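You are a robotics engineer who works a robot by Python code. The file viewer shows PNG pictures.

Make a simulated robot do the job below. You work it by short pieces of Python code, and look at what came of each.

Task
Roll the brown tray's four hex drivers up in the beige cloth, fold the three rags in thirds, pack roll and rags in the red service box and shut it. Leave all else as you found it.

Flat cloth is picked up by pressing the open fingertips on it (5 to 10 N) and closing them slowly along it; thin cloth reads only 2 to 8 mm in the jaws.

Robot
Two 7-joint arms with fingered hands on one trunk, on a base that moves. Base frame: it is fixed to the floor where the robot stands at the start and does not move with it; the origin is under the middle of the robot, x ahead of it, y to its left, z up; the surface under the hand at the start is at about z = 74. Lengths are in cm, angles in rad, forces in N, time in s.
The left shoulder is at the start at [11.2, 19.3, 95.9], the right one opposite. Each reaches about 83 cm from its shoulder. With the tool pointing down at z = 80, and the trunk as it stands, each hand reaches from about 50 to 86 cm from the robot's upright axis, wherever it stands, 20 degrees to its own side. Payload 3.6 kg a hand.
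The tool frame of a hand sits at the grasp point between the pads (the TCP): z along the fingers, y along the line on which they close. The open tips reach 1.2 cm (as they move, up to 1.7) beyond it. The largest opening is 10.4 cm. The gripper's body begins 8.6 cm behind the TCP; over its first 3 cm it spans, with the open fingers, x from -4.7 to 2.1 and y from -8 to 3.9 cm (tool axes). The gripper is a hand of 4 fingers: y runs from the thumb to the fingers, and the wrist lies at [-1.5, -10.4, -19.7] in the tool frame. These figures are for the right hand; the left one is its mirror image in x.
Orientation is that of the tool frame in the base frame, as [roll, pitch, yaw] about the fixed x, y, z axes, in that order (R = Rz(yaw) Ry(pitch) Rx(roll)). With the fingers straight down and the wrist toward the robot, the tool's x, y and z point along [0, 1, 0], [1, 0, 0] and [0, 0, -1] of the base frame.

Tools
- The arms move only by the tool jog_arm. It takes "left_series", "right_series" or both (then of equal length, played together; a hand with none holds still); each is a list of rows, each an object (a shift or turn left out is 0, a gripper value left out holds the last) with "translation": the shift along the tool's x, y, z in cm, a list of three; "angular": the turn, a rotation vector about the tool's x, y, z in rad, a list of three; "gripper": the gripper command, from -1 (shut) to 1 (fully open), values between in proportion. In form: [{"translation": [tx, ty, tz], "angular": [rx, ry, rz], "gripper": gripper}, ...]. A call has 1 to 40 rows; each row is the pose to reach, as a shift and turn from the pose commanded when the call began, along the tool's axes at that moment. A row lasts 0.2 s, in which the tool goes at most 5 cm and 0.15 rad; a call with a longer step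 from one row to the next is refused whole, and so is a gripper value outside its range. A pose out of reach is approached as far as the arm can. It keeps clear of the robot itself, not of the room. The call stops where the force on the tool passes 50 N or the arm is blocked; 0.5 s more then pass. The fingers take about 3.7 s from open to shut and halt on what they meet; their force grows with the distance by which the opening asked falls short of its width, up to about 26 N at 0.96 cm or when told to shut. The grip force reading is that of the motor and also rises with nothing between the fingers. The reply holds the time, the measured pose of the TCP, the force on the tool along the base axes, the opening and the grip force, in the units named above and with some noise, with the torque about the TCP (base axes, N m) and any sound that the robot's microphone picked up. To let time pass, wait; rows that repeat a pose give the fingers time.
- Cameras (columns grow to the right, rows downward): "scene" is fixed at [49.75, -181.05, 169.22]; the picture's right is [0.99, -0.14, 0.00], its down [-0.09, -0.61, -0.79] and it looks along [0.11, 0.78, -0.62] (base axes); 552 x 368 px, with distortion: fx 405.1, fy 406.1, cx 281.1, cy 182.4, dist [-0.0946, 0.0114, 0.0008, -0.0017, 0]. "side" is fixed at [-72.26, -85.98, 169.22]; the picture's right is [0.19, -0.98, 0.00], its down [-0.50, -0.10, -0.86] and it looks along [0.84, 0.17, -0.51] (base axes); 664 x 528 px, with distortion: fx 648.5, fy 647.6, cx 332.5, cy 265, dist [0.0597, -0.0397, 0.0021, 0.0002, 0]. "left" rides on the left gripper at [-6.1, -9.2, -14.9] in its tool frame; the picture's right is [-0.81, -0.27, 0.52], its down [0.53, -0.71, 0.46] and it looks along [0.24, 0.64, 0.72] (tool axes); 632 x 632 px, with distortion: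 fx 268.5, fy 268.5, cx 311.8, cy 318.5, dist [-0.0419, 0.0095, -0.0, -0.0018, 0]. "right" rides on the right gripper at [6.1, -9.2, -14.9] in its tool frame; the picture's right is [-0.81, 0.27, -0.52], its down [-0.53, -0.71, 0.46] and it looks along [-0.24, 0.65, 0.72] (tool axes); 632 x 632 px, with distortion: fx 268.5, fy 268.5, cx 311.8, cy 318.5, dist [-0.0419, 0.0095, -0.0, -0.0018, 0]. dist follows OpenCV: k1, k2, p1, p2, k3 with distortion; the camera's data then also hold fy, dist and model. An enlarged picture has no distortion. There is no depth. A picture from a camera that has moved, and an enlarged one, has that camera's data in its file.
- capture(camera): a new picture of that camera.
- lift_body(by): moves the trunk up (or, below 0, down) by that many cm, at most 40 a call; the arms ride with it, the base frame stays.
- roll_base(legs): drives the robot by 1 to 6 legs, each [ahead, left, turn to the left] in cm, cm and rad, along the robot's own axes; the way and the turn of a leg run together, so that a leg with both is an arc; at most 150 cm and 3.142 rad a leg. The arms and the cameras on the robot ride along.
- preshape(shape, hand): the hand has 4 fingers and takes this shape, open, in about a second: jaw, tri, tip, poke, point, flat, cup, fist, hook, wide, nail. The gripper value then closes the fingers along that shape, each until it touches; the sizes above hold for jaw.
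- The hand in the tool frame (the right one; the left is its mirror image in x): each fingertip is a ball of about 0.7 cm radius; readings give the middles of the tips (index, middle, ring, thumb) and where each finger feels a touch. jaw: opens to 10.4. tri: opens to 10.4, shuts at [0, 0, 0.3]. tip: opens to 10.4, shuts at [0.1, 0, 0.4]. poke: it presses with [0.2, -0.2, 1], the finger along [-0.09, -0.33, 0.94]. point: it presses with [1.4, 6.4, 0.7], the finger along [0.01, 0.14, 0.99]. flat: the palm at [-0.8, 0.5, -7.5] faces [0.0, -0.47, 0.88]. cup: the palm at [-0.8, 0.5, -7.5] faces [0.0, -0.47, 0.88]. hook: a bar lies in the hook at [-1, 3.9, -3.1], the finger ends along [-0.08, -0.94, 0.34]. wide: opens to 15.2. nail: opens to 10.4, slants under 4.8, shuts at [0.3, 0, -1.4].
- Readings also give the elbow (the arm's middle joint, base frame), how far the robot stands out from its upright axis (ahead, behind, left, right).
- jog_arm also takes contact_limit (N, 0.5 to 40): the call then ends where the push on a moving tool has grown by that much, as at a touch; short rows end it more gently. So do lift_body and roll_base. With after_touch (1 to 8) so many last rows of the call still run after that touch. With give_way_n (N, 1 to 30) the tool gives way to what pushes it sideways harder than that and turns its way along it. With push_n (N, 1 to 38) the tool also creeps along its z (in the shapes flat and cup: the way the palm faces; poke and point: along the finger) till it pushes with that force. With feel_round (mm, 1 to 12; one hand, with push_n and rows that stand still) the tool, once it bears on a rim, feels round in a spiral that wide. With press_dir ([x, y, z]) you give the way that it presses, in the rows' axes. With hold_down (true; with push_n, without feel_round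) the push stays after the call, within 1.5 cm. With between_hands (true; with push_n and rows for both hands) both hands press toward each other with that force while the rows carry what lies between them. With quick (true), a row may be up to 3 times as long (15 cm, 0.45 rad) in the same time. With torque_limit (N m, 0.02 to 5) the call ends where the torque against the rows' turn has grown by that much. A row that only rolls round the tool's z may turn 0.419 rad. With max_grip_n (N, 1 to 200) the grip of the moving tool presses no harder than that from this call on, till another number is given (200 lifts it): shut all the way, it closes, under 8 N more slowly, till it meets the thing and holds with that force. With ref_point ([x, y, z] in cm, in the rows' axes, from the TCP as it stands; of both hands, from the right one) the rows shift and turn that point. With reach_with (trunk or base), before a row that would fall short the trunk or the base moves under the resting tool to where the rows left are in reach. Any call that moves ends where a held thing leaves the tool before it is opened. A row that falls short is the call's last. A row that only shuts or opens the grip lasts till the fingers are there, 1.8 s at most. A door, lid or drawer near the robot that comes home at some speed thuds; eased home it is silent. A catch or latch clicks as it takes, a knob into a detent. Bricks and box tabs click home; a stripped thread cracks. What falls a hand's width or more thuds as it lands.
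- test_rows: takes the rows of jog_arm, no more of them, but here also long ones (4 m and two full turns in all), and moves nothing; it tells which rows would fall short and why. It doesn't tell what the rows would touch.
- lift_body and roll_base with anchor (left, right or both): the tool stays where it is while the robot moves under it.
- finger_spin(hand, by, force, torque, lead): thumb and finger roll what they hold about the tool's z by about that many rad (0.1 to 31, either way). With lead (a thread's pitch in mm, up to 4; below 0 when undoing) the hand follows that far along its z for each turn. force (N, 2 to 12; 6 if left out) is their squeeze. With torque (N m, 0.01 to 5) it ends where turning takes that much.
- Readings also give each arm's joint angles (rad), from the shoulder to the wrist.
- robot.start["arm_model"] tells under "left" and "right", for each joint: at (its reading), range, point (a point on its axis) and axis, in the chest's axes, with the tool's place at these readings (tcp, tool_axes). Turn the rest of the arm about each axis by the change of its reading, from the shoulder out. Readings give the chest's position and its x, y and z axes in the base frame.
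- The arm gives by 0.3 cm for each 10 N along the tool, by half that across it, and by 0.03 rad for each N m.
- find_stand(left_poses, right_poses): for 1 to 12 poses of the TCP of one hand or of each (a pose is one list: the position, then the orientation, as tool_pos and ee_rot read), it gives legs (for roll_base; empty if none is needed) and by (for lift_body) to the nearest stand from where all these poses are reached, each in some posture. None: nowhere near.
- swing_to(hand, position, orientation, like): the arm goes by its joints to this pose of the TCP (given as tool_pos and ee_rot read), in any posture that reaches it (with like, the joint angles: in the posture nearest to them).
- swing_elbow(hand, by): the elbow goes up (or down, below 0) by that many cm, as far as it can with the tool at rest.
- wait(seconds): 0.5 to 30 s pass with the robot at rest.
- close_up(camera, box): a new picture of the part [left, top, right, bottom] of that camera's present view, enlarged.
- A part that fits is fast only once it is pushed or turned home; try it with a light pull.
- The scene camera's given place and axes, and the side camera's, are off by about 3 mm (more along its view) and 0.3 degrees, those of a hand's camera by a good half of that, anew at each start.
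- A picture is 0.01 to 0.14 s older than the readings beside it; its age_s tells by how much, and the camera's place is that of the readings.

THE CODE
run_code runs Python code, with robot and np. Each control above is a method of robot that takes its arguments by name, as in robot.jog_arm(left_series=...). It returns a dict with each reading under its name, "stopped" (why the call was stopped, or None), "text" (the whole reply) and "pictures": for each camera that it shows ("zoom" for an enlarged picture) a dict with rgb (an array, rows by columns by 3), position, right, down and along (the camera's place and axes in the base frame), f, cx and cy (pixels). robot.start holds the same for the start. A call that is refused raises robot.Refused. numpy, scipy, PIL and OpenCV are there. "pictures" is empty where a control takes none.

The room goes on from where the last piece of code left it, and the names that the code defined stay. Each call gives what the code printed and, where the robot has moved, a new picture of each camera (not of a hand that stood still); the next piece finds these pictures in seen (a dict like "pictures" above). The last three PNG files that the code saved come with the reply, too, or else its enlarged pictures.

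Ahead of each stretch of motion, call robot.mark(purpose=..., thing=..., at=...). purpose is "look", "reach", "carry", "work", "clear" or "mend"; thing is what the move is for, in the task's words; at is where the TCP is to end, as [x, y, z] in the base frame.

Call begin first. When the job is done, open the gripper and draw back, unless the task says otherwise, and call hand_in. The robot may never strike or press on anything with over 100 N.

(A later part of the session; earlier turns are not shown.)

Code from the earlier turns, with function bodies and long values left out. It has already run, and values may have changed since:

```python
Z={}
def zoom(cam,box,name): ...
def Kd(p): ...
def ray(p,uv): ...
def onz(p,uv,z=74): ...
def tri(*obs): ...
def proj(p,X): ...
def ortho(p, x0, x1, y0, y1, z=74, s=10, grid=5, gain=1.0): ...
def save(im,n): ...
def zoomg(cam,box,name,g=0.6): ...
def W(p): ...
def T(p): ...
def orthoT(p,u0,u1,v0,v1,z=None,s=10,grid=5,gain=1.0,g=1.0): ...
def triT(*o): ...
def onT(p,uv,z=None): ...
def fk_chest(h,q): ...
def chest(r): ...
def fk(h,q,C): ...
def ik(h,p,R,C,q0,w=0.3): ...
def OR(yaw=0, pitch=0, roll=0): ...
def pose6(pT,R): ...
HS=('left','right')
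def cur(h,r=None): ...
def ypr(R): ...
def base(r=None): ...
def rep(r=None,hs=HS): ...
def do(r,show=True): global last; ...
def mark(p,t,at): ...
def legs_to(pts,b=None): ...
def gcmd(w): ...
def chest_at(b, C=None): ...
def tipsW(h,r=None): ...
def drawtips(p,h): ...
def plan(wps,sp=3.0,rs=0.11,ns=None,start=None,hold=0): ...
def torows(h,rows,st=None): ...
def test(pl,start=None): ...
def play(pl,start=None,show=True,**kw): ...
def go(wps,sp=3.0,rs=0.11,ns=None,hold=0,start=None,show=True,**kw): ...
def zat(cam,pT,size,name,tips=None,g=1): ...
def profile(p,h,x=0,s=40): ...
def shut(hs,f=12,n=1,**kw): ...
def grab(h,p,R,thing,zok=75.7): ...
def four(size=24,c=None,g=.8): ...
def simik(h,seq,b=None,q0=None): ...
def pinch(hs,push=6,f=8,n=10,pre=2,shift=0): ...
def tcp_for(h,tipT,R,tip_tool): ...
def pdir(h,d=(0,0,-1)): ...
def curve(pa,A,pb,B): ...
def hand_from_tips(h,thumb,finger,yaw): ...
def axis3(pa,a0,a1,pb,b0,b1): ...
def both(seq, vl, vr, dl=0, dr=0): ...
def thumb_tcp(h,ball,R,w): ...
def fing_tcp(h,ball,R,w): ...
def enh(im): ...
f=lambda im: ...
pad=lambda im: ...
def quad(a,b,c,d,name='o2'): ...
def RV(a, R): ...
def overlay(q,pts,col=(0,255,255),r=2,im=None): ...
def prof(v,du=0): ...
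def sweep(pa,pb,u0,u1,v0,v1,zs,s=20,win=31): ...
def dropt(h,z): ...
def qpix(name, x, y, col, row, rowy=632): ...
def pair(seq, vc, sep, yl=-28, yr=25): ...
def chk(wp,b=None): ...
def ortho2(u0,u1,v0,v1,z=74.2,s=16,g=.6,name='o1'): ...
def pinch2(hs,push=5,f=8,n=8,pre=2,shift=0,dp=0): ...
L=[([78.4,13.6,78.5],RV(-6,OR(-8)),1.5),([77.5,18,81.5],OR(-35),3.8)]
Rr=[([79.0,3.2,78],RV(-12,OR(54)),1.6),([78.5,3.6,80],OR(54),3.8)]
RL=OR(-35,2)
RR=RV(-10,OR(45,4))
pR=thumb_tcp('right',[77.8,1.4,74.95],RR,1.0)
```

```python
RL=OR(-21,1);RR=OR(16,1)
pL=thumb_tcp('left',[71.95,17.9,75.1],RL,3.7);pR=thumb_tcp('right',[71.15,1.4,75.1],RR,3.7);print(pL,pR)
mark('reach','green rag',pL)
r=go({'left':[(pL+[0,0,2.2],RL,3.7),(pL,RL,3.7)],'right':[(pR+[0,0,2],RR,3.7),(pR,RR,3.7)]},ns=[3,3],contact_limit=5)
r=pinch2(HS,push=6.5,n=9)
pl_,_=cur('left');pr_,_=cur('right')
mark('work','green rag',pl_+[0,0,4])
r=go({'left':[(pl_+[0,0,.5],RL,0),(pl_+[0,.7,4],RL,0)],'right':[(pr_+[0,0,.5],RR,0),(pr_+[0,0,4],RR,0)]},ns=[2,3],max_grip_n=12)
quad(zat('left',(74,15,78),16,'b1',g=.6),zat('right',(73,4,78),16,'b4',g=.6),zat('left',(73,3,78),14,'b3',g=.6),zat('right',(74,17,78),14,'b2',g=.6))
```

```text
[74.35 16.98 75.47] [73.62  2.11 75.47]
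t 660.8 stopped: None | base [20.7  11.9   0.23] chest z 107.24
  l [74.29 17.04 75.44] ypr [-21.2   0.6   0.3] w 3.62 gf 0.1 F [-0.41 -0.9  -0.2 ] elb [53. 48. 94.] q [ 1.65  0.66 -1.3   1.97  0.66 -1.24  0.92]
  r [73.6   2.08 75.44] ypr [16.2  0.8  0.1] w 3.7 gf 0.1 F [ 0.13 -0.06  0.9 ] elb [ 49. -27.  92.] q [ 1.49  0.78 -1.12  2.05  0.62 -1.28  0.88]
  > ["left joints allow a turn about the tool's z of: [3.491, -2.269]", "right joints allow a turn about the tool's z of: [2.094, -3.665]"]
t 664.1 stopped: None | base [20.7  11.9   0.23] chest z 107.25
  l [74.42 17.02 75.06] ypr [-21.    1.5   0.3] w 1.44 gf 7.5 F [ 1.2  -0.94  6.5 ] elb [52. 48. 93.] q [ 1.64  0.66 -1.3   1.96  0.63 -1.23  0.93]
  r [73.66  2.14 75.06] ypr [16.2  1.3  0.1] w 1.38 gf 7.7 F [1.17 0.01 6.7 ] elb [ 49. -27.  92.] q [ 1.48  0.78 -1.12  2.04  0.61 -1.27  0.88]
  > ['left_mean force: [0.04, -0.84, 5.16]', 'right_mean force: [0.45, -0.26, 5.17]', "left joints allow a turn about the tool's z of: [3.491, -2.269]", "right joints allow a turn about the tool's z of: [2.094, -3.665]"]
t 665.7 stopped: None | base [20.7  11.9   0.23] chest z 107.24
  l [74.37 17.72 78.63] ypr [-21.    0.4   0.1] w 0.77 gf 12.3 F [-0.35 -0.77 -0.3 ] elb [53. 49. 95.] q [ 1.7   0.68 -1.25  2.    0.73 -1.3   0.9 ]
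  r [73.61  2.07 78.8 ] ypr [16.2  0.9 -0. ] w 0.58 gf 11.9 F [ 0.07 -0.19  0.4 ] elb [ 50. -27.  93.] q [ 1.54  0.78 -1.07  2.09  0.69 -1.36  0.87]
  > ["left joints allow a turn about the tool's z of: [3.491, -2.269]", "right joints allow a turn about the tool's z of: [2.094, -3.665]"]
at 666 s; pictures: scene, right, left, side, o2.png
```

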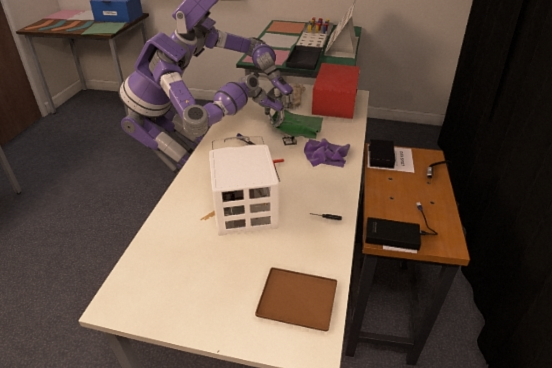

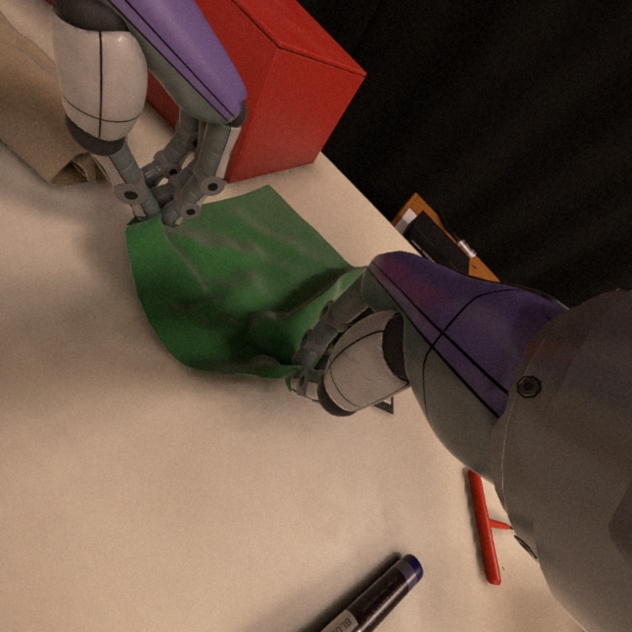

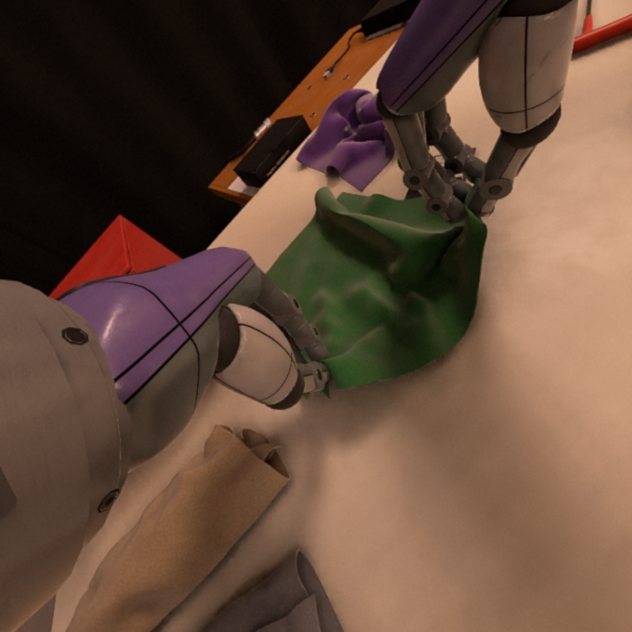

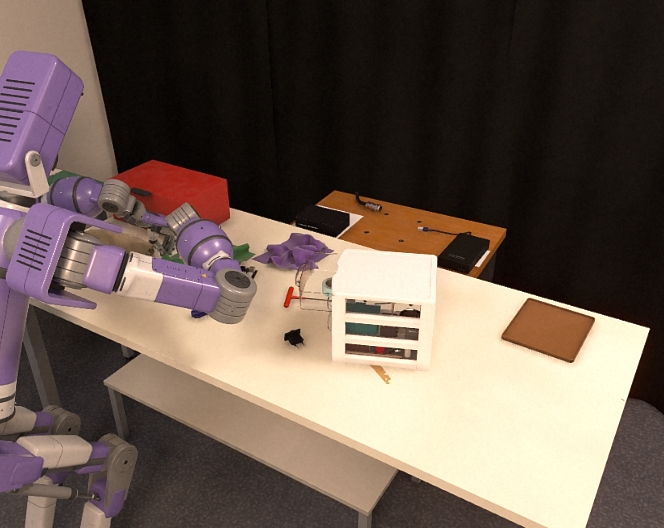

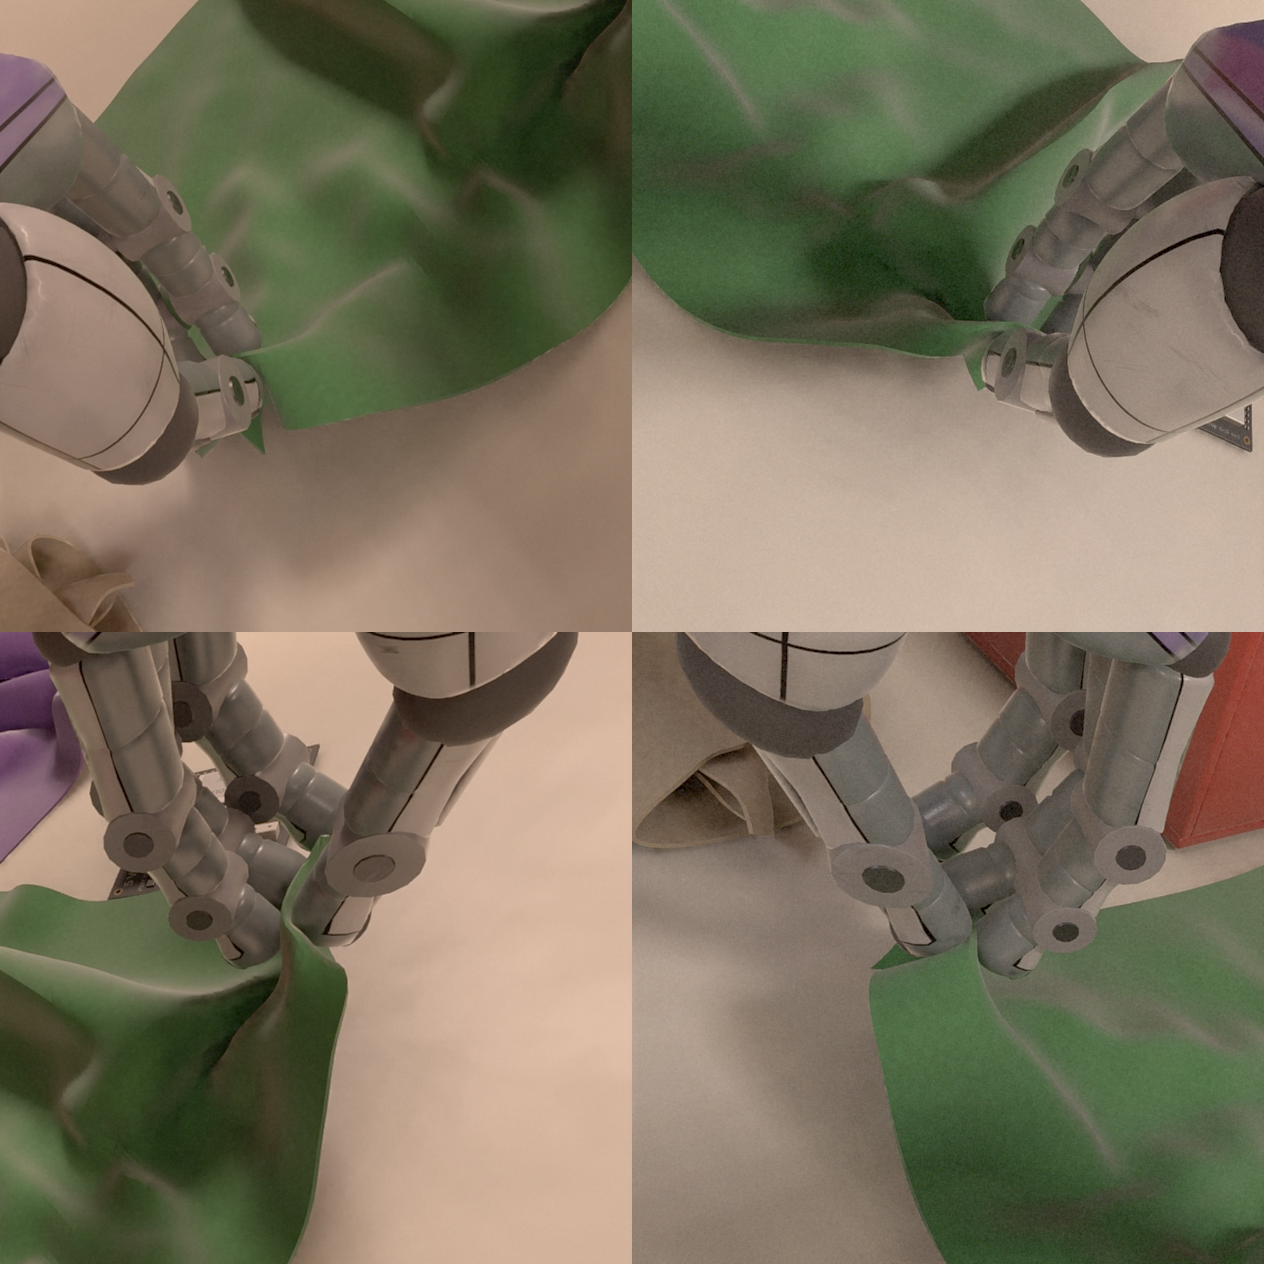

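```python
L=[([73.3,20.3,87],OR(-23),0),([69,22.3,98.5],OR(-25),0)];Rr=[([72.9,2.3,87],OR(19),0),([69,2.1,98.5],OR(22),0)]
mark('work','green rag',L[-1][0])
r=go({'left':L,'right':Rr},sp=2.4,max_grip_n=12)
if not r['stopped']:
    mark('carry','green rag',[60,22.3,98.5])
    r=do(robot.roll_base(legs=[[-8.5,0,0]]))
quad(zat('left',(61,12,88),36,'b1',g=.6),zat('right',(61,13,88),36,'b4',g=.6),zat('scene',(61,12,86),30,'b3',g=.7),zat('side',(61,12,86),34,'b2',g=.7))
```

```text
t 669.0 stopped: None | base [20.7  11.9   0.23] chest z 107.25
  l [68.98 22.34 98.47] ypr [-24.9   0.1  -0.1] w 0.61 gf 12.1 F [-0.52 -1.47 -0.1 ] elb [ 52.  53. 105.] q [ 2.06  0.83 -0.98  2.18  1.29 -1.6   0.82]
  r [69.06  2.16 98.46] ypr [21.6 -0.2 -0. ] w 0.35 gf 11.8 F [0.12 1.11 0.4 ] elb [ 54. -26. 102.] q [ 1.94  0.73 -0.83  2.18  1.2  -1.76  0.84]
  > ["left joints allow a turn about the tool's z of: [3.491, -2.618]", "right joints allow a turn about the tool's z of: [2.618, -3.491]"]
t 670.8 stopped: None | base [12.13 11.89  0.11] chest z 107.25
  l [60.6  22.32 98.45] ypr [-24.9   0.1  -0.1] w 0.61 gf 11.7 F [-0.3 -1.5 -0.1] elb [ 44.  53. 105.] q [ 2.06  0.83 -0.98  2.18  1.29 -1.6   0.81]
  r [60.67  2.15 98.44] ypr [21.6 -0.2 -0. ] w 0.35 gf 12.1 F [0.06 0.98 0.5 ] elb [ 46. -26. 102.] q [ 1.94  0.73 -0.83  2.18  1.2  -1.76  0.84]
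at 673 s; pictures: scene, right, left, side, o2.png
```

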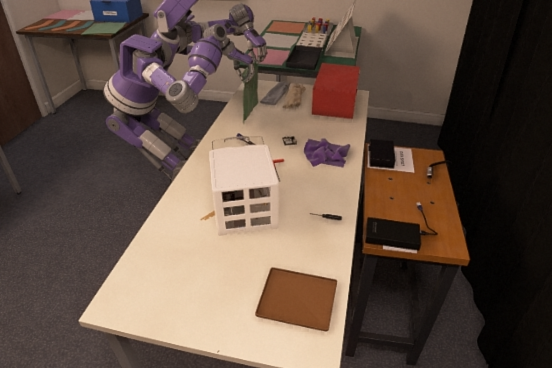

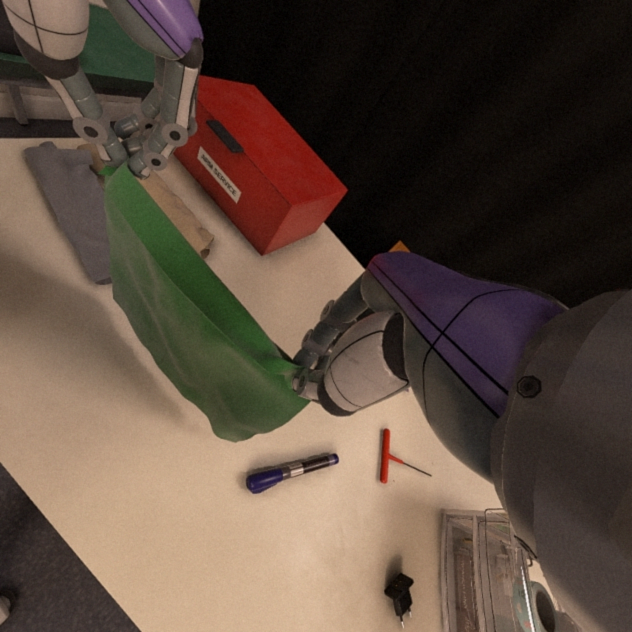

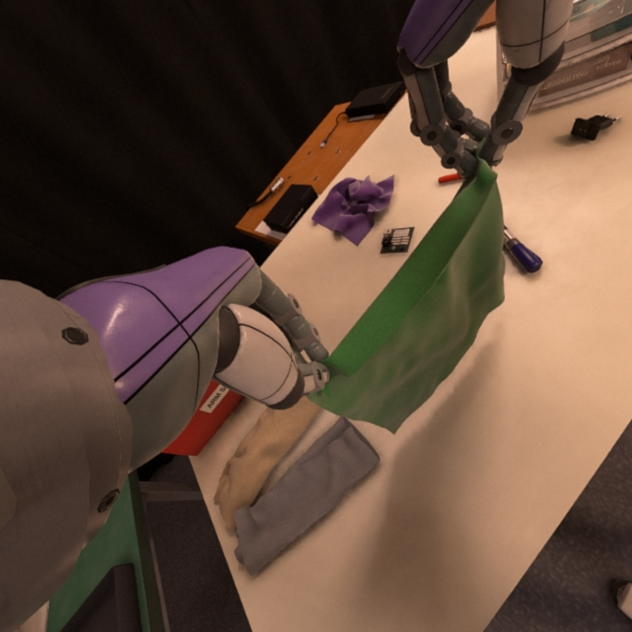

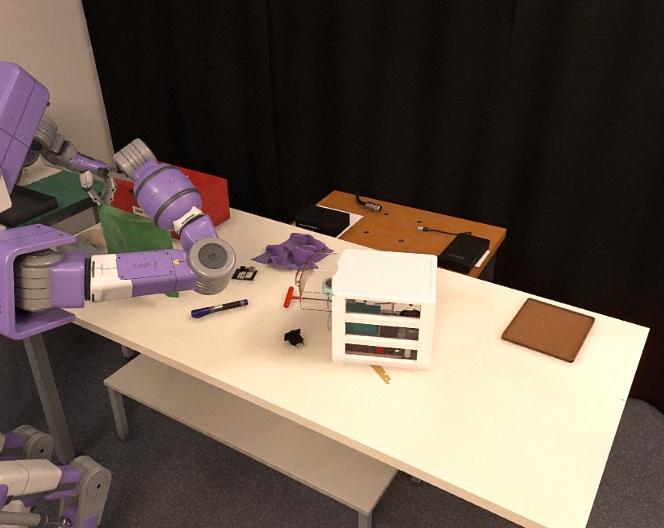

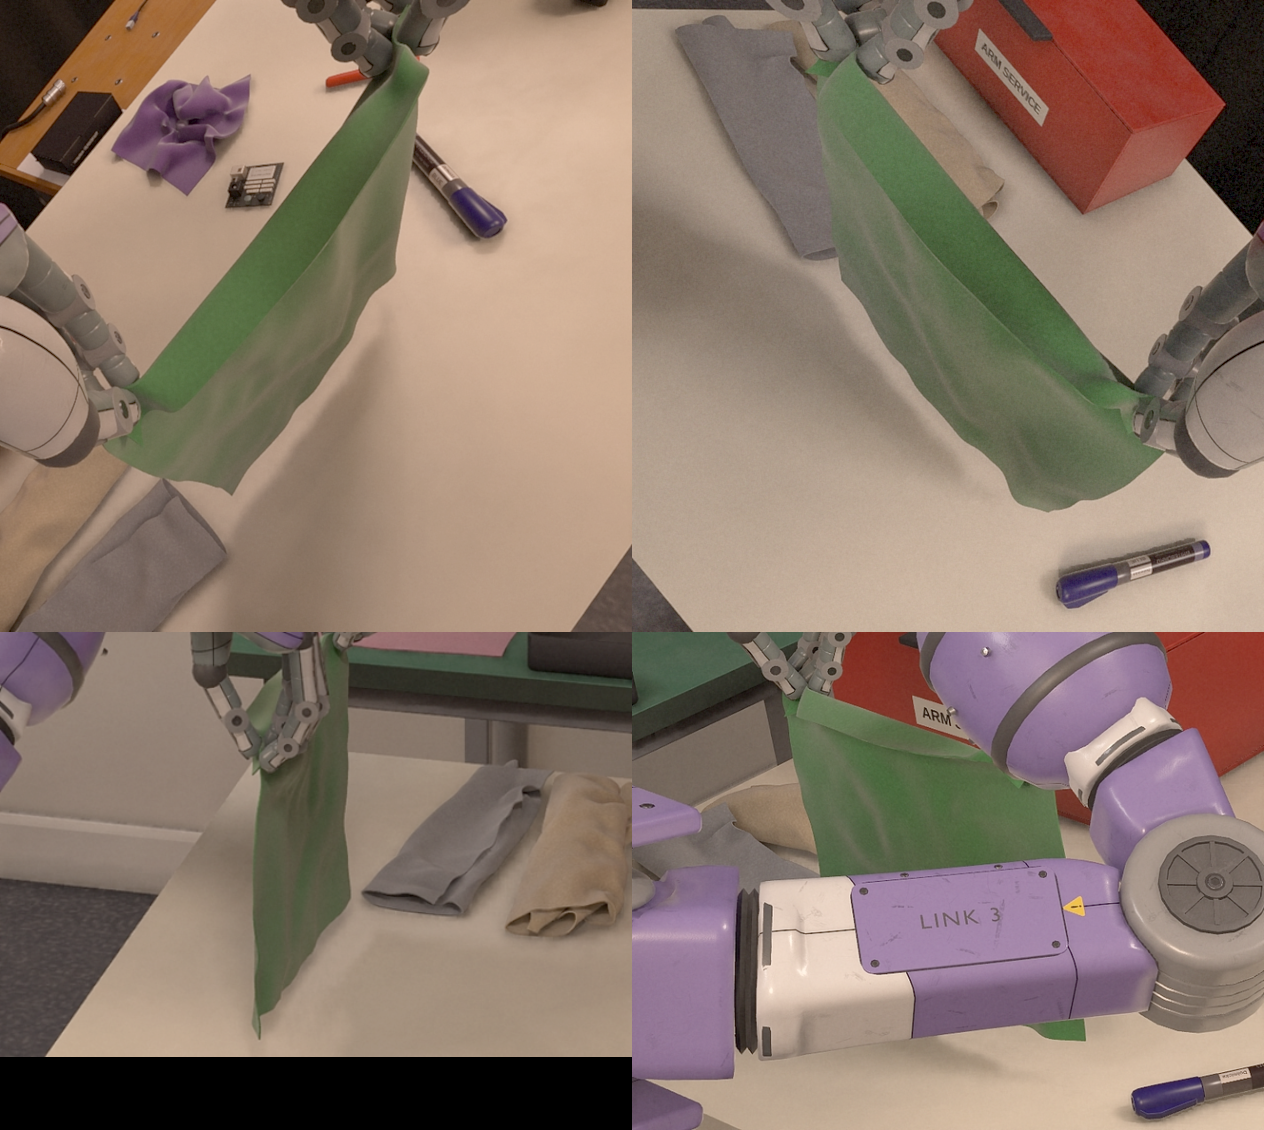

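```python
print(cur('left')[0], cur('right')[0], base())
a=robot.capture(camera='scene')['pictures']['scene']; b=robot.capture(camera='side')['pictures']['side']
from PIL import Image
save(a['rgb'],'s1'); save(b['rgb'],'s2')
```

```text
[60.6  22.32 98.45] [60.67  2.15 98.44] [12.13 11.89  0.11]
at 673 s; pictures: s1.png, s2.png
```

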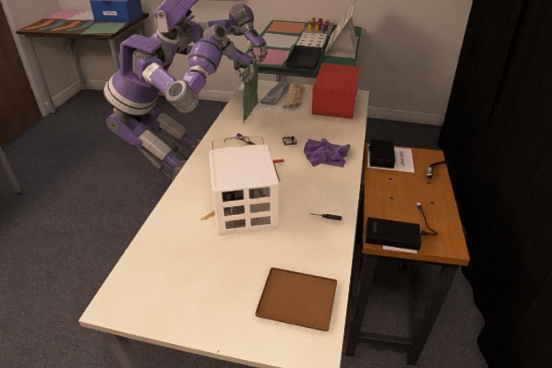

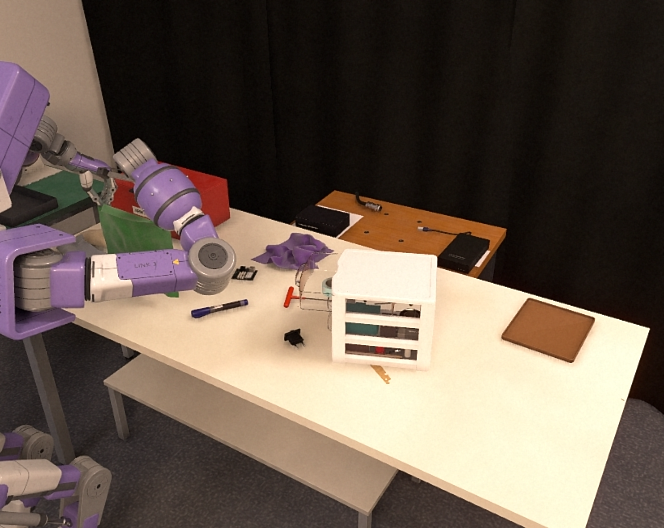

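```python
A=zat('scene',(60.6,12,86),40,'a'); B=zat('side',(60.6,12,84),40,'b')
l=robot.capture(camera='left')['pictures']['left']; r_=robot.capture(camera='right')['pictures']['right']
Z['l']=l; Z['r']=r_
print(type(A), Z['a']['rgb'].shape, Z['b']['rgb'].shape)
import inspect
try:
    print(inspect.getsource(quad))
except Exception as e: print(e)
print(quad.__doc__, pair.__doc__)
import dis
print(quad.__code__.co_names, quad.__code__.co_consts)
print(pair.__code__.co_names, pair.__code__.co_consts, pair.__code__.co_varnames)
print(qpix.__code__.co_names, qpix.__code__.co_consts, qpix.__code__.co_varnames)
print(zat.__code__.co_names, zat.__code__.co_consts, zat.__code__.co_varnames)
```

```text
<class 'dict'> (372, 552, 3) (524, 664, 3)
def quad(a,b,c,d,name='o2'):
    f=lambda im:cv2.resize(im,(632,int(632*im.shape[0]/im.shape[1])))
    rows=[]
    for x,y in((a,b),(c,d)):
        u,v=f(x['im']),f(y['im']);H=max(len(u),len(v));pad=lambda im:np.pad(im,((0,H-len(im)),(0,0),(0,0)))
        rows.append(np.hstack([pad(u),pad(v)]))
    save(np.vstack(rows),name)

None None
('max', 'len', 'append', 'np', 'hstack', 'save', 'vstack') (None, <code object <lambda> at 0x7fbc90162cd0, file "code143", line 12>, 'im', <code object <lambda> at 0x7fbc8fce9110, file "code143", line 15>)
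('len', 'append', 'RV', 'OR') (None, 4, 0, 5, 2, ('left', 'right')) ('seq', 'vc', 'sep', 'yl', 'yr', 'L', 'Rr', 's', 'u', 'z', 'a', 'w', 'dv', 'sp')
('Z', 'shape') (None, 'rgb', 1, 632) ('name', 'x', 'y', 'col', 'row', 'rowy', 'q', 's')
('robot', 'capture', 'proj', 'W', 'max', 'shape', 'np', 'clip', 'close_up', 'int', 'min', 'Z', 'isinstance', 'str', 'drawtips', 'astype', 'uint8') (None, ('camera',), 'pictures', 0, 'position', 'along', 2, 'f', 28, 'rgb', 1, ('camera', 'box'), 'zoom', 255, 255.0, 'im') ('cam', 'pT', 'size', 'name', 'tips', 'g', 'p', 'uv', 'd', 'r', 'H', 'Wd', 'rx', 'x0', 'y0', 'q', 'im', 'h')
at 673 s; pictures: 1553_zoom.png, 1555_zoom.png
```

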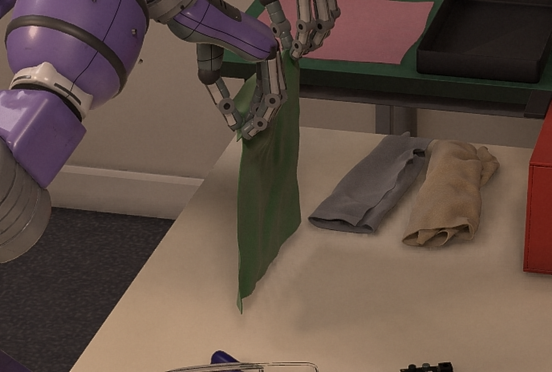

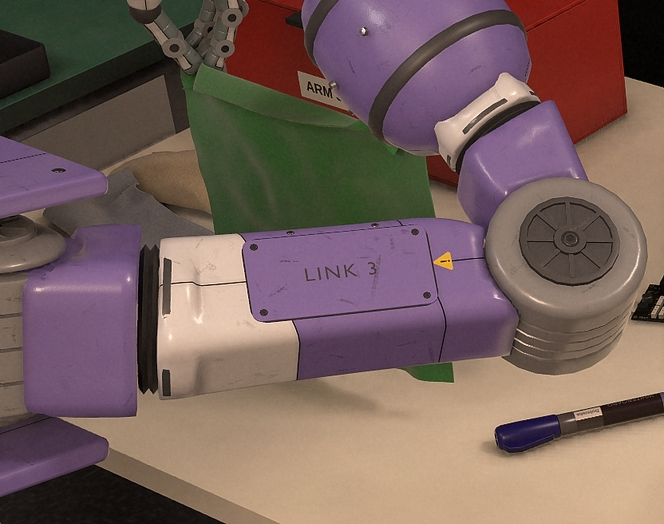

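```python
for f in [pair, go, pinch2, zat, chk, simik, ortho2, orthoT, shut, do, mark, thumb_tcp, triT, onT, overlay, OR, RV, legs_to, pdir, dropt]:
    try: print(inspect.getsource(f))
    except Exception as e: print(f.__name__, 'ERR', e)
print(triT([(Z['a'],(240.5,313)),(Z['b'],(453,381))]))
```

```text
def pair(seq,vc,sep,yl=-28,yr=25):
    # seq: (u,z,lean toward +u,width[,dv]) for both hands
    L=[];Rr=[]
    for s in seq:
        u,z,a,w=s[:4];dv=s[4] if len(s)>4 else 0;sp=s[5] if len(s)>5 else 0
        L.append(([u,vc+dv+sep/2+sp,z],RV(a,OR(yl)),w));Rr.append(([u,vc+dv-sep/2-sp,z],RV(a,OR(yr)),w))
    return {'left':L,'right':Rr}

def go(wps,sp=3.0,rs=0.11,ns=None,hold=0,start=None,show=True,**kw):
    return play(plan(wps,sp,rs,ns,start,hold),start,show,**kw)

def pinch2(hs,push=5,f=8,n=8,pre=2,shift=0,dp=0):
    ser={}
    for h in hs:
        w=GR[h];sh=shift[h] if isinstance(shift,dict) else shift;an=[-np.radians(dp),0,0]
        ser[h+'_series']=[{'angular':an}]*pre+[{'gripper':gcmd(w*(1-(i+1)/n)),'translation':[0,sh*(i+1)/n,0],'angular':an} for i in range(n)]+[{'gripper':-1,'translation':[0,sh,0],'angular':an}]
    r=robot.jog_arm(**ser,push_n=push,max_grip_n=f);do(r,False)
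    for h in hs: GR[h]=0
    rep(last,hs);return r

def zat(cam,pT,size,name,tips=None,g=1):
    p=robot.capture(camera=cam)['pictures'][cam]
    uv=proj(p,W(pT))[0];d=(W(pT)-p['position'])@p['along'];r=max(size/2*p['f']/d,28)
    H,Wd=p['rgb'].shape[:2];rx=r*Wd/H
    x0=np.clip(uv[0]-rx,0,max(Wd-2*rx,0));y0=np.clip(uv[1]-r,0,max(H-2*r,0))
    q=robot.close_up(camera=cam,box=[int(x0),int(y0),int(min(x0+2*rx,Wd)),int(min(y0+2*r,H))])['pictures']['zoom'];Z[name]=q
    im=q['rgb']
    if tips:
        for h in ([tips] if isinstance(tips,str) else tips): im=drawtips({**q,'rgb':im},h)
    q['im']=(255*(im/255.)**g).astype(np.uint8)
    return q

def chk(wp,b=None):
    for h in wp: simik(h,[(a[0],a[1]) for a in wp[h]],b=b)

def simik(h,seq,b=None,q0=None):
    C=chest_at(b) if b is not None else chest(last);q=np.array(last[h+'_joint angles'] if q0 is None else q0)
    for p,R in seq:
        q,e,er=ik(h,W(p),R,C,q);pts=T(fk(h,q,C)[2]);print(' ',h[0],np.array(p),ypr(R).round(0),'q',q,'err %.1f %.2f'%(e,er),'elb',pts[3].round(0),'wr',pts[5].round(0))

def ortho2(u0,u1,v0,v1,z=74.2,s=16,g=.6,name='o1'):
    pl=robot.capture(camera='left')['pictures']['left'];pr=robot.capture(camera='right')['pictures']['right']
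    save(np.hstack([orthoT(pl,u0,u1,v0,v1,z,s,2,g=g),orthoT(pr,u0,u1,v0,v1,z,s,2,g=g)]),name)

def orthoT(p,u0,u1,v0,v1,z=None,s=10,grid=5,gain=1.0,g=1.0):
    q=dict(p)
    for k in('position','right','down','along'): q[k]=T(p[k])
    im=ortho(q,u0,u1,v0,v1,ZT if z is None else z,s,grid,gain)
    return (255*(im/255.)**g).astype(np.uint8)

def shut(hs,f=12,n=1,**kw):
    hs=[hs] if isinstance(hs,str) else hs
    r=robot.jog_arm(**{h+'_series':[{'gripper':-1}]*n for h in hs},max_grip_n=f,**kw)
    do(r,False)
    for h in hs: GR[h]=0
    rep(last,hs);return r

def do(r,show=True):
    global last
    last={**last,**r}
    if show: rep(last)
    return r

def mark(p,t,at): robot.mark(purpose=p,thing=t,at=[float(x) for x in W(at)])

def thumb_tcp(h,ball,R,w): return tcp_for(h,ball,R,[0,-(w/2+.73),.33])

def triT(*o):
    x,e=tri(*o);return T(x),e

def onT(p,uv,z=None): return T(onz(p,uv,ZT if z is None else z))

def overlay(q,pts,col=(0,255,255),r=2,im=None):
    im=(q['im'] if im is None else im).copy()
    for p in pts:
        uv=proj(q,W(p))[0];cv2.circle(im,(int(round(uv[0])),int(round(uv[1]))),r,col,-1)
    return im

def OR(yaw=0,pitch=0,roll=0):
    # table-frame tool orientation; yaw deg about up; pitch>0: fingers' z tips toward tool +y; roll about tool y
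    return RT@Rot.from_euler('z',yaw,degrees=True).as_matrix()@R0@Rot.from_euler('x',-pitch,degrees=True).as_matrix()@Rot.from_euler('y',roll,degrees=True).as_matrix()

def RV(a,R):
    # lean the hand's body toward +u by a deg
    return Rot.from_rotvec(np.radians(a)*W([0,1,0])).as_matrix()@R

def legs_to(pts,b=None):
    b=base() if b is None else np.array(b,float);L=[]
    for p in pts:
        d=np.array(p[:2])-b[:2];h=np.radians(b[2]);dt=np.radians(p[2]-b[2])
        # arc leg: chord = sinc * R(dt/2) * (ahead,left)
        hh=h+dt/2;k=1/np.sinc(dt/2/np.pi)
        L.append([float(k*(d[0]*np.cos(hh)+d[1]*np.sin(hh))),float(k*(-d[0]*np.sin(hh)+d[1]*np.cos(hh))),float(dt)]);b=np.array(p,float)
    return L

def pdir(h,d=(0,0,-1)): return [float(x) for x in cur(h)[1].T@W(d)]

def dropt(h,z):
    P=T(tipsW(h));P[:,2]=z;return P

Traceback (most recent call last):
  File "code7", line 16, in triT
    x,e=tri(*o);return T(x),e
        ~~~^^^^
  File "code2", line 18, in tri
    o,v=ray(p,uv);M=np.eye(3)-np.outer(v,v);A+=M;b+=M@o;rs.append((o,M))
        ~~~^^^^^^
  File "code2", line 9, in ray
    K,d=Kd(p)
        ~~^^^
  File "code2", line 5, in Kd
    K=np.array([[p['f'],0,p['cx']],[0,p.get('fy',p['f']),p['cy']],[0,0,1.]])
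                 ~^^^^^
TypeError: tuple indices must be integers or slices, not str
at 673 s; pictures: none, as the robot has not moved
```

```python
print(triT((Z['a'],(240.5,313)),(Z['b'],(453,381))))
print(T(tipsW('left')),T(tipsW('right')))
ortho2(44,90,-12,34,z=74.2,s=12)
```

```text
(array([59.6 , -0.61, 77.81]), array([0.33, 0.33]))
[[61.26 21.35 98.03]
 [61.78 22.96 98.14]
 [62.25 24.64 98.41]
 [60.24 22.3  98.39]] [[61.28  3.03 98.08]
 [61.89  1.5  98.01]
 [62.04 -0.21 98.4 ]
 [60.11  2.08 98.25]]
at 673 s; pictures: o1.png
```

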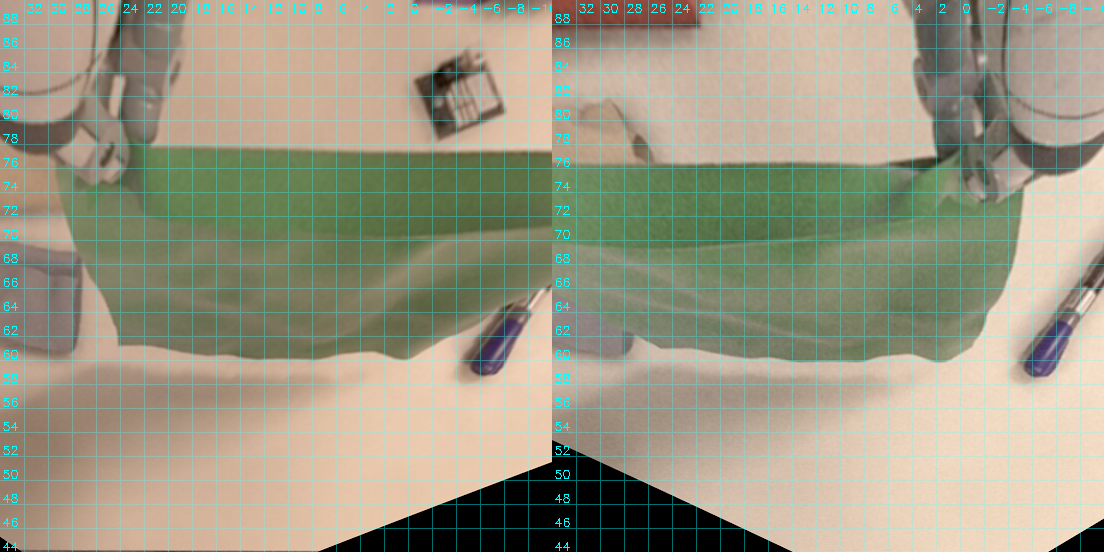

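```python
wp=pair([(55.5,97.6,6,0),(53.9,95.9,10,0),(58,93.5,10,0),(63,89.5,10,0),(68.5,88,10,0),(73.3,84,10,0),(76.0,80.6,10,0)],11.9,19.6,yl=-26,yr=23)
chk(wp)
```

```text
l [55.5 21.7 97.6] [-26.  -5.  -3.] q [ 2.06  0.84 -0.97  2.28  1.42 -1.66  0.92] err 0.0 0.00 elb [ 44.  53. 105.] wr [ 49.  28. 118.]
  l [53.9 21.7 95.9] [-26.  -9.  -4.] q [ 2.03  0.85 -0.98  2.3   1.45 -1.66  0.95] err 0.0 0.00 elb [ 43.  53. 104.] wr [ 49.  28. 117.]
  l [58.  21.7 93.5] [-26.  -9.  -4.] q [ 1.98  0.83 -1.03  2.18  1.36 -1.59  0.84] err 0.0 0.00 elb [ 44.  53. 103.] wr [ 53.  28. 114.]
  l [63.  21.7 89.5] [-26.  -9.  -4.] q [ 1.91  0.78 -1.1   2.01  1.25 -1.49  0.71] err 0.0 0.00 elb [ 45.  52. 101.] wr [ 58.  28. 110.]
  l [68.5 21.7 88. ] [-26.  -9.  -4.] q [ 1.91  0.7  -1.12  1.77  1.23 -1.42  0.56] err 0.0 0.00 elb [ 46.  49. 101.] wr [ 63.  28. 109.]
  l [73.3 21.7 84. ] [-26.  -9.  -4.] q [ 1.88  0.61 -1.16  1.54  1.19 -1.32  0.42] err 0.0 0.00 elb [47. 47. 99.] wr [ 68.  28. 105.]
  l [76.  21.7 80.6] [-26.  -9.  -4.] q [ 1.85  0.54 -1.18  1.38  1.17 -1.24  0.33] err 0.0 0.00 elb [48. 45. 98.] wr [ 71.  28. 102.]
  r [55.5  2.1 97.6] [23. -6.  2.] q [ 1.93  0.76 -0.8   2.29  1.35 -1.81  0.95] err 0.0 0.00 elb [ 45. -27. 102.] wr [ 49.  -3. 118.]
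  r [53.9  2.1 95.9] [23. -9.  4.] q [ 1.89  0.78 -0.81  2.31  1.39 -1.82  0.98] err 0.0 0.00 elb [ 45. -27. 101.] wr [ 48.  -3. 117.]
  r [58.   2.1 93.5] [23. -9.  4.] q [ 1.84  0.76 -0.86  2.19  1.28 -1.74  0.86] err 0.0 0.00 elb [ 45. -27. 100.] wr [ 53.  -3. 114.]
  r [63.   2.1 89.5] [23. -9.  4.] q [ 1.78  0.73 -0.93  2.02  1.17 -1.62  0.72] err 0.0 0.00 elb [ 45. -26.  98.] wr [ 58.  -3. 110.]
  r [68.5  2.1 88. ] [23. -9.  4.] q [ 1.8   0.65 -0.96  1.79  1.12 -1.54  0.58] err 0.0 0.00 elb [ 46. -24.  98.] wr [ 63.  -3. 109.]
  r [73.3  2.1 84. ] [23. -9.  4.] q [ 1.78  0.57 -1.    1.56  1.07 -1.42  0.44] err 0.0 0.00 elb [ 47. -22.  97.] wr [ 68.  -3. 105.]
  r [76.   2.1 80.6] [23. -9.  4.] q [ 1.76  0.51 -1.03  1.4   1.05 -1.33  0.35] err 0.0 0.00 elb [ 48. -20.  96.] wr [ 71.  -3. 102.]
at 673 s; pictures: none, as the robot has not moved
```

```python
mark('work','green rag',[76,21.7,80.6])
r=go(wp,sp=1.9)
ortho2(50,86,-8,30,z=74.3,s=15)
zat('scene',(68,12,77),32,'a');zat('side',(68,10,77),32,'b')
save(Z['a']['im'],'s1')
```

```text
t 677.5 stopped: None | base [12.1  11.89  0.11] chest z 107.3
  l [75.9  21.64 80.58] ypr [-26.6  -9.2  -4.3] w 0.61 gf 12.1 F [-0.55 -0.52 -0.2 ] elb [48. 45. 98.] q [ 1.83  0.53 -1.14  1.37  1.15 -1.26  0.32]
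  r [75.91  2.12 80.58] ypr [23.3 -9.3  3.9] w 0.34 gf 11.9 F [-0.18 -0.39  0.7 ] elb [ 48. -20.  96.] q [ 1.76  0.52 -1.04  1.4   1.05 -1.32  0.36]
  > ["left joints allow a turn about the tool's z of: [1.047, -1.92]", "right joints allow a turn about the tool's z of: [1.92, -1.047]"]
at 680 s; pictures: scene, right, left, side, o1.png, s1.png
```

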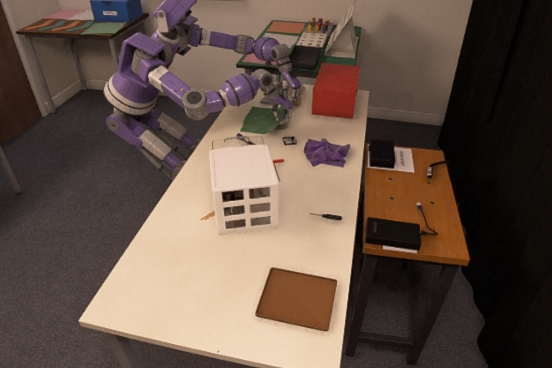

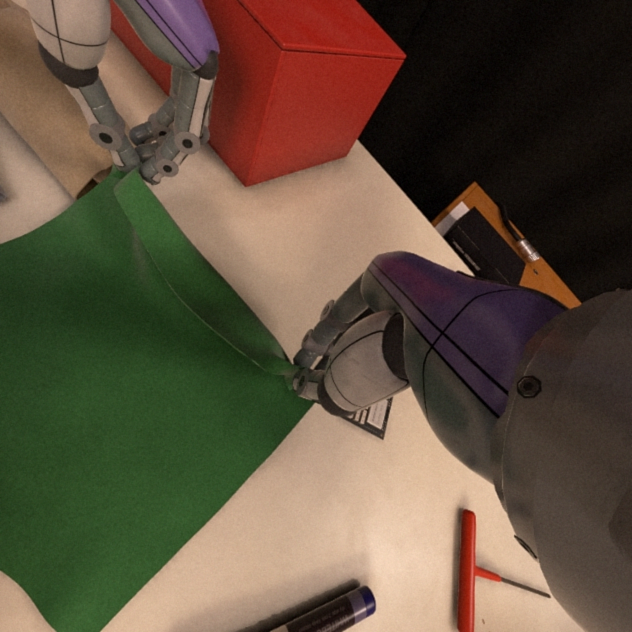

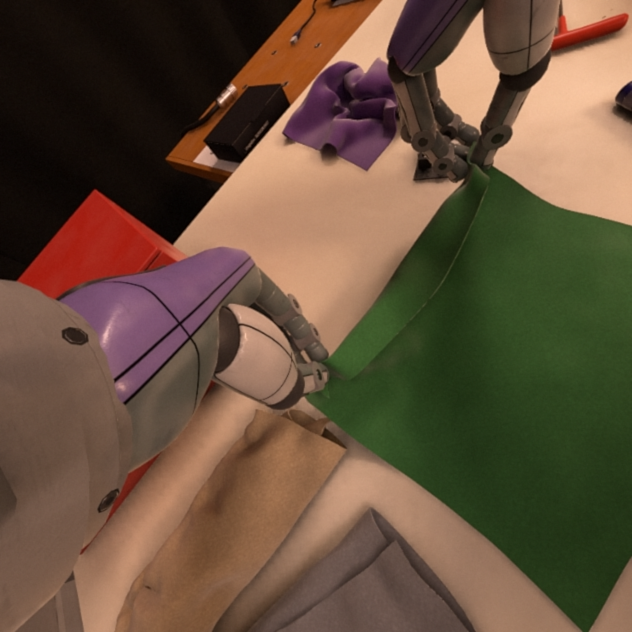

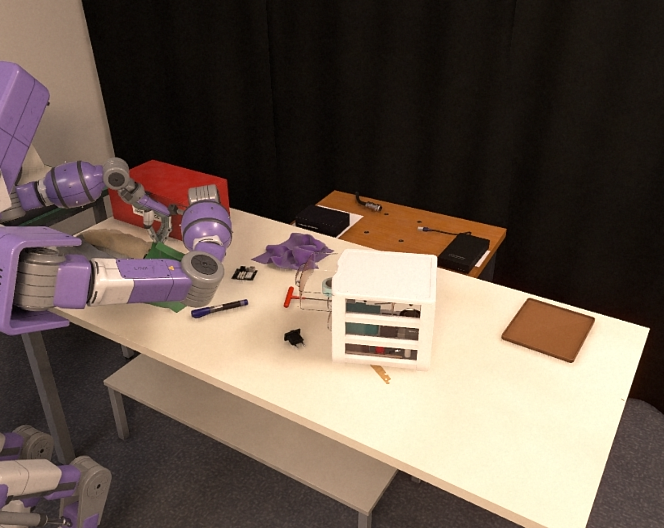

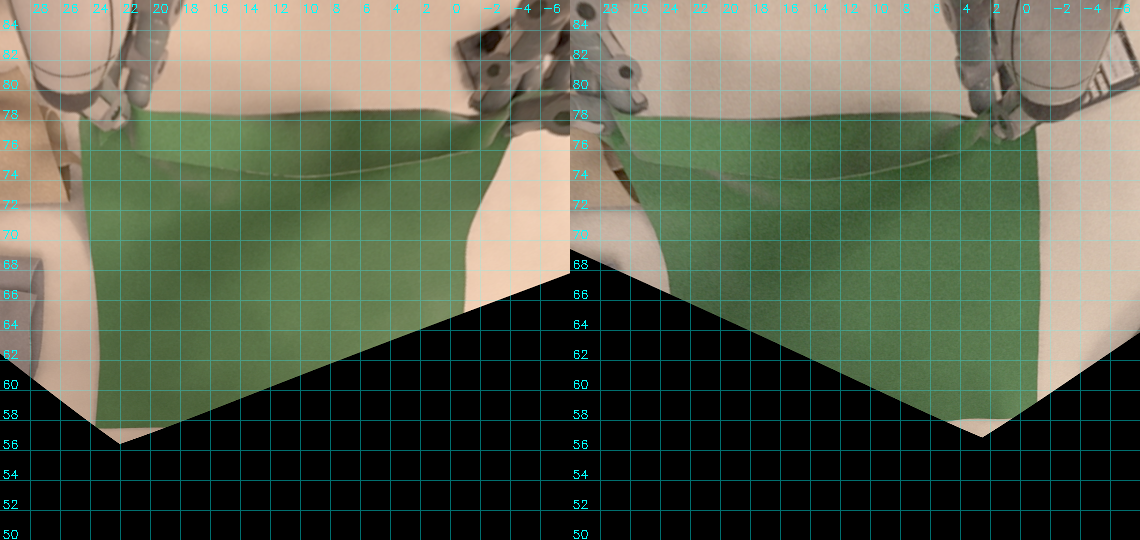

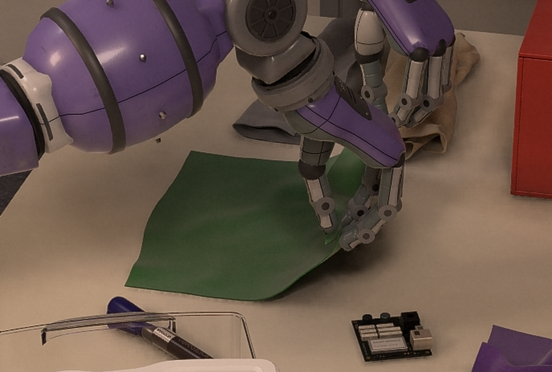

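```python
wp=pair([(78.0,80.5,10,0),(77.6,80.6,8,0),(74.5,80.5,5,0),(71.4,79.4,10,0),(72.2,77.6,10,0),(72.8,76.1,10,0)],11.9,19.6,yl=-26,yr=23)
mark('work','green rag',[72.8,21.7,76.1])
r=go(wp,sp=1.3)
ortho2(54,86,-8,30,z=74.5,s=15)
zat('scene',(68,12,77),26,'a')
save(Z['a']['im'],'s1')
```

```text
t 683.5 stopped: None | base [12.1  11.89  0.11] chest z 107.25
  l [72.83 21.77 76.11] ypr [-26.   -8.8  -4.6] w 0.6 gf 12.1 F [-0.38 -0.14 -0.2 ] elb [46. 47. 95.] q [ 1.73  0.6  -1.18  1.52  1.08 -1.19  0.42]
  r [72.78  2.06 76.1 ] ypr [23.2 -9.4  3.9] w 0.34 gf 11.8 F [-0.08 -0.35  0.6 ] elb [ 46. -22.  94.] q [ 1.66  0.58 -1.07  1.53  0.99 -1.27  0.44]
  > ["left joints allow a turn about the tool's z of: [1.222, -2.094]", "right joints allow a turn about the tool's z of: [2.094, -1.396]"]
at 684 s; pictures: scene, right, left, side, o1.png, s1.png
```

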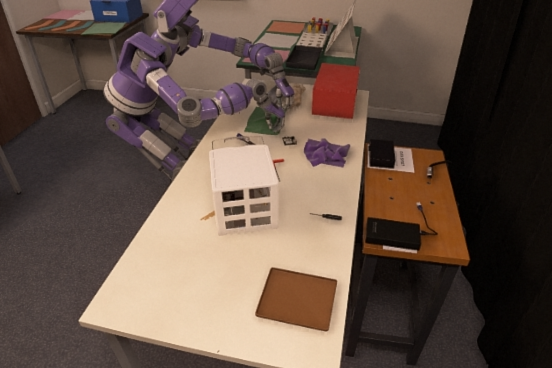

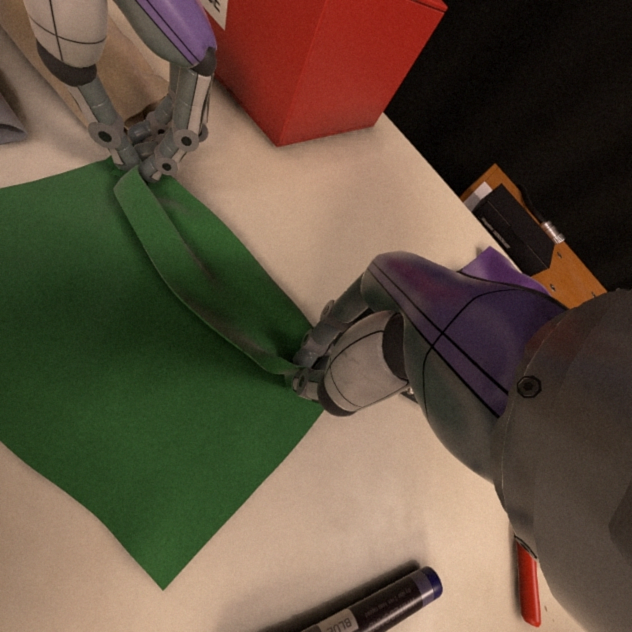

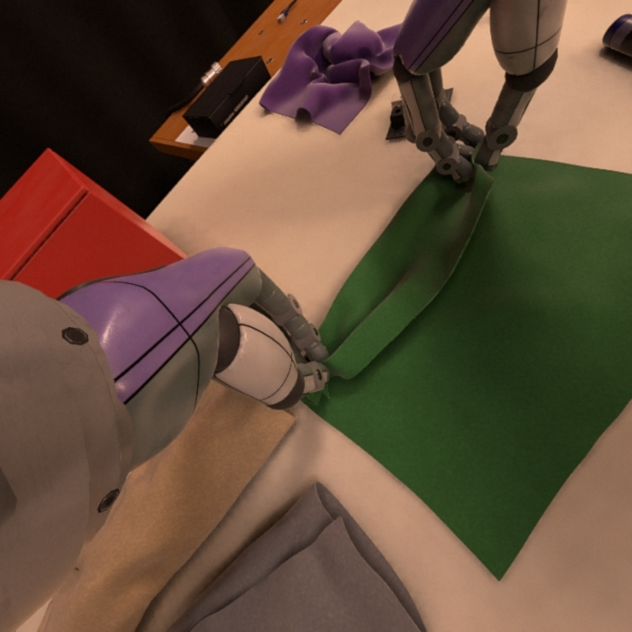

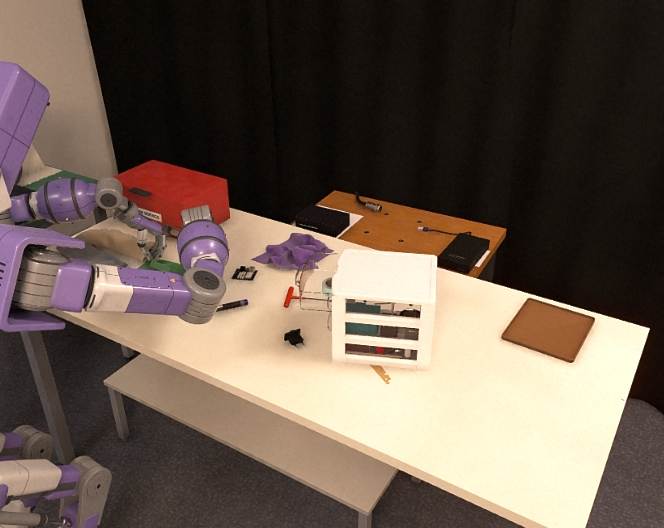

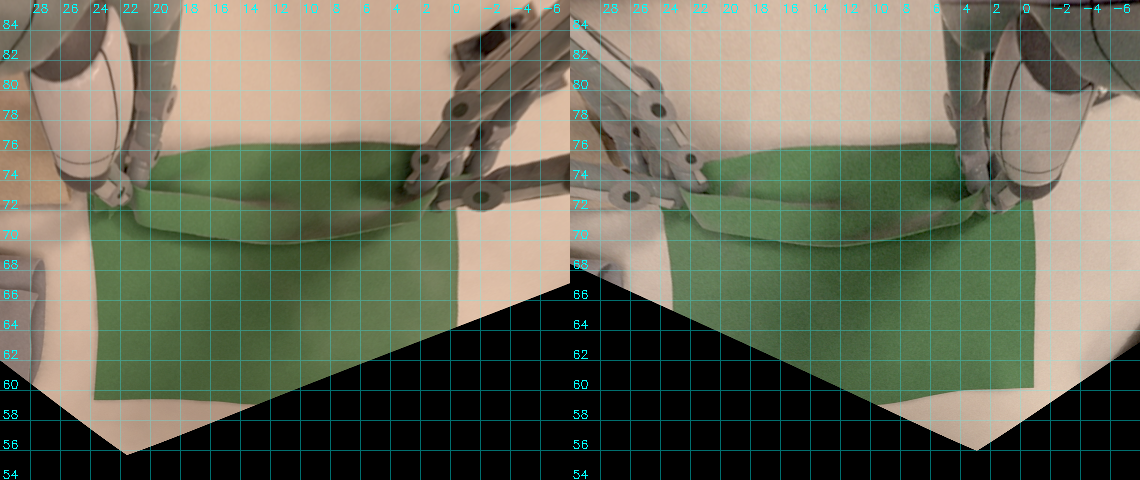

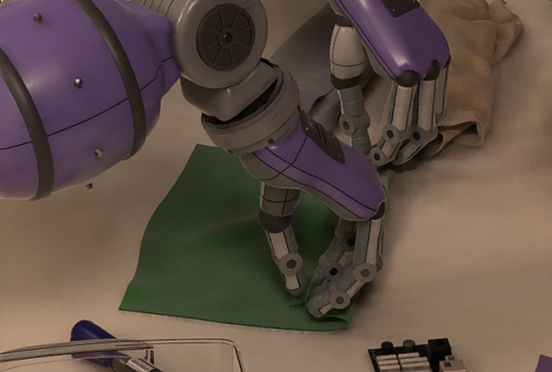

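```python
mark('work','green rag',[71.9,21.7,76.0])
r=go(pair([(71.9,76.0,10,0)],11.9,19.6,yl=-26,yr=23),ns=[3],show=False)
mark('clear','green rag',[70.4,22.3,76.0])
r=go(pair([(70.6,76.0,8,3.0,0,0.6)],11.9,19.6,yl=-26,yr=23),ns=[6],show=False)
r=go(pair([(70.3,77.2,7,3.6,0,0.7),(69.3,80.5,4,4.0,0,0.9)],11.9,19.6,yl=-26,yr=23),sp=1.2)
ortho2(54,86,-8,30,z=74.5,s=15)
zat('scene',(68,12,77),26,'a')
save(Z['a']['im'],'s1')
```

```text
t 687.7 stopped: None | base [12.1  11.89  0.11] chest z 107.19
  l [69.26 22.64 80.47] ypr [-26.1  -3.7  -1.9] w 4.01 gf 0.0 F [ 0.1  -0.28 -0.2 ] elb [44. 51. 97.] q [ 1.74  0.75 -1.16  1.82  1.01 -1.23  0.56]
  r [69.31  1.15 80.47] ypr [23.3 -3.9  1.5] w 3.95 gf 0.1 F [ 0.03 -0.09  0.5 ] elb [ 43. -26.  94.] q [ 1.64  0.72 -1.02  1.84  0.94 -1.32  0.56]
  > ["left joints allow a turn about the tool's z of: [2.094, -2.967]", "right joints allow a turn about the tool's z of: [2.967, -2.269]"]
at 688 s; pictures: scene, right, left, side, o1.png, s1.png
```

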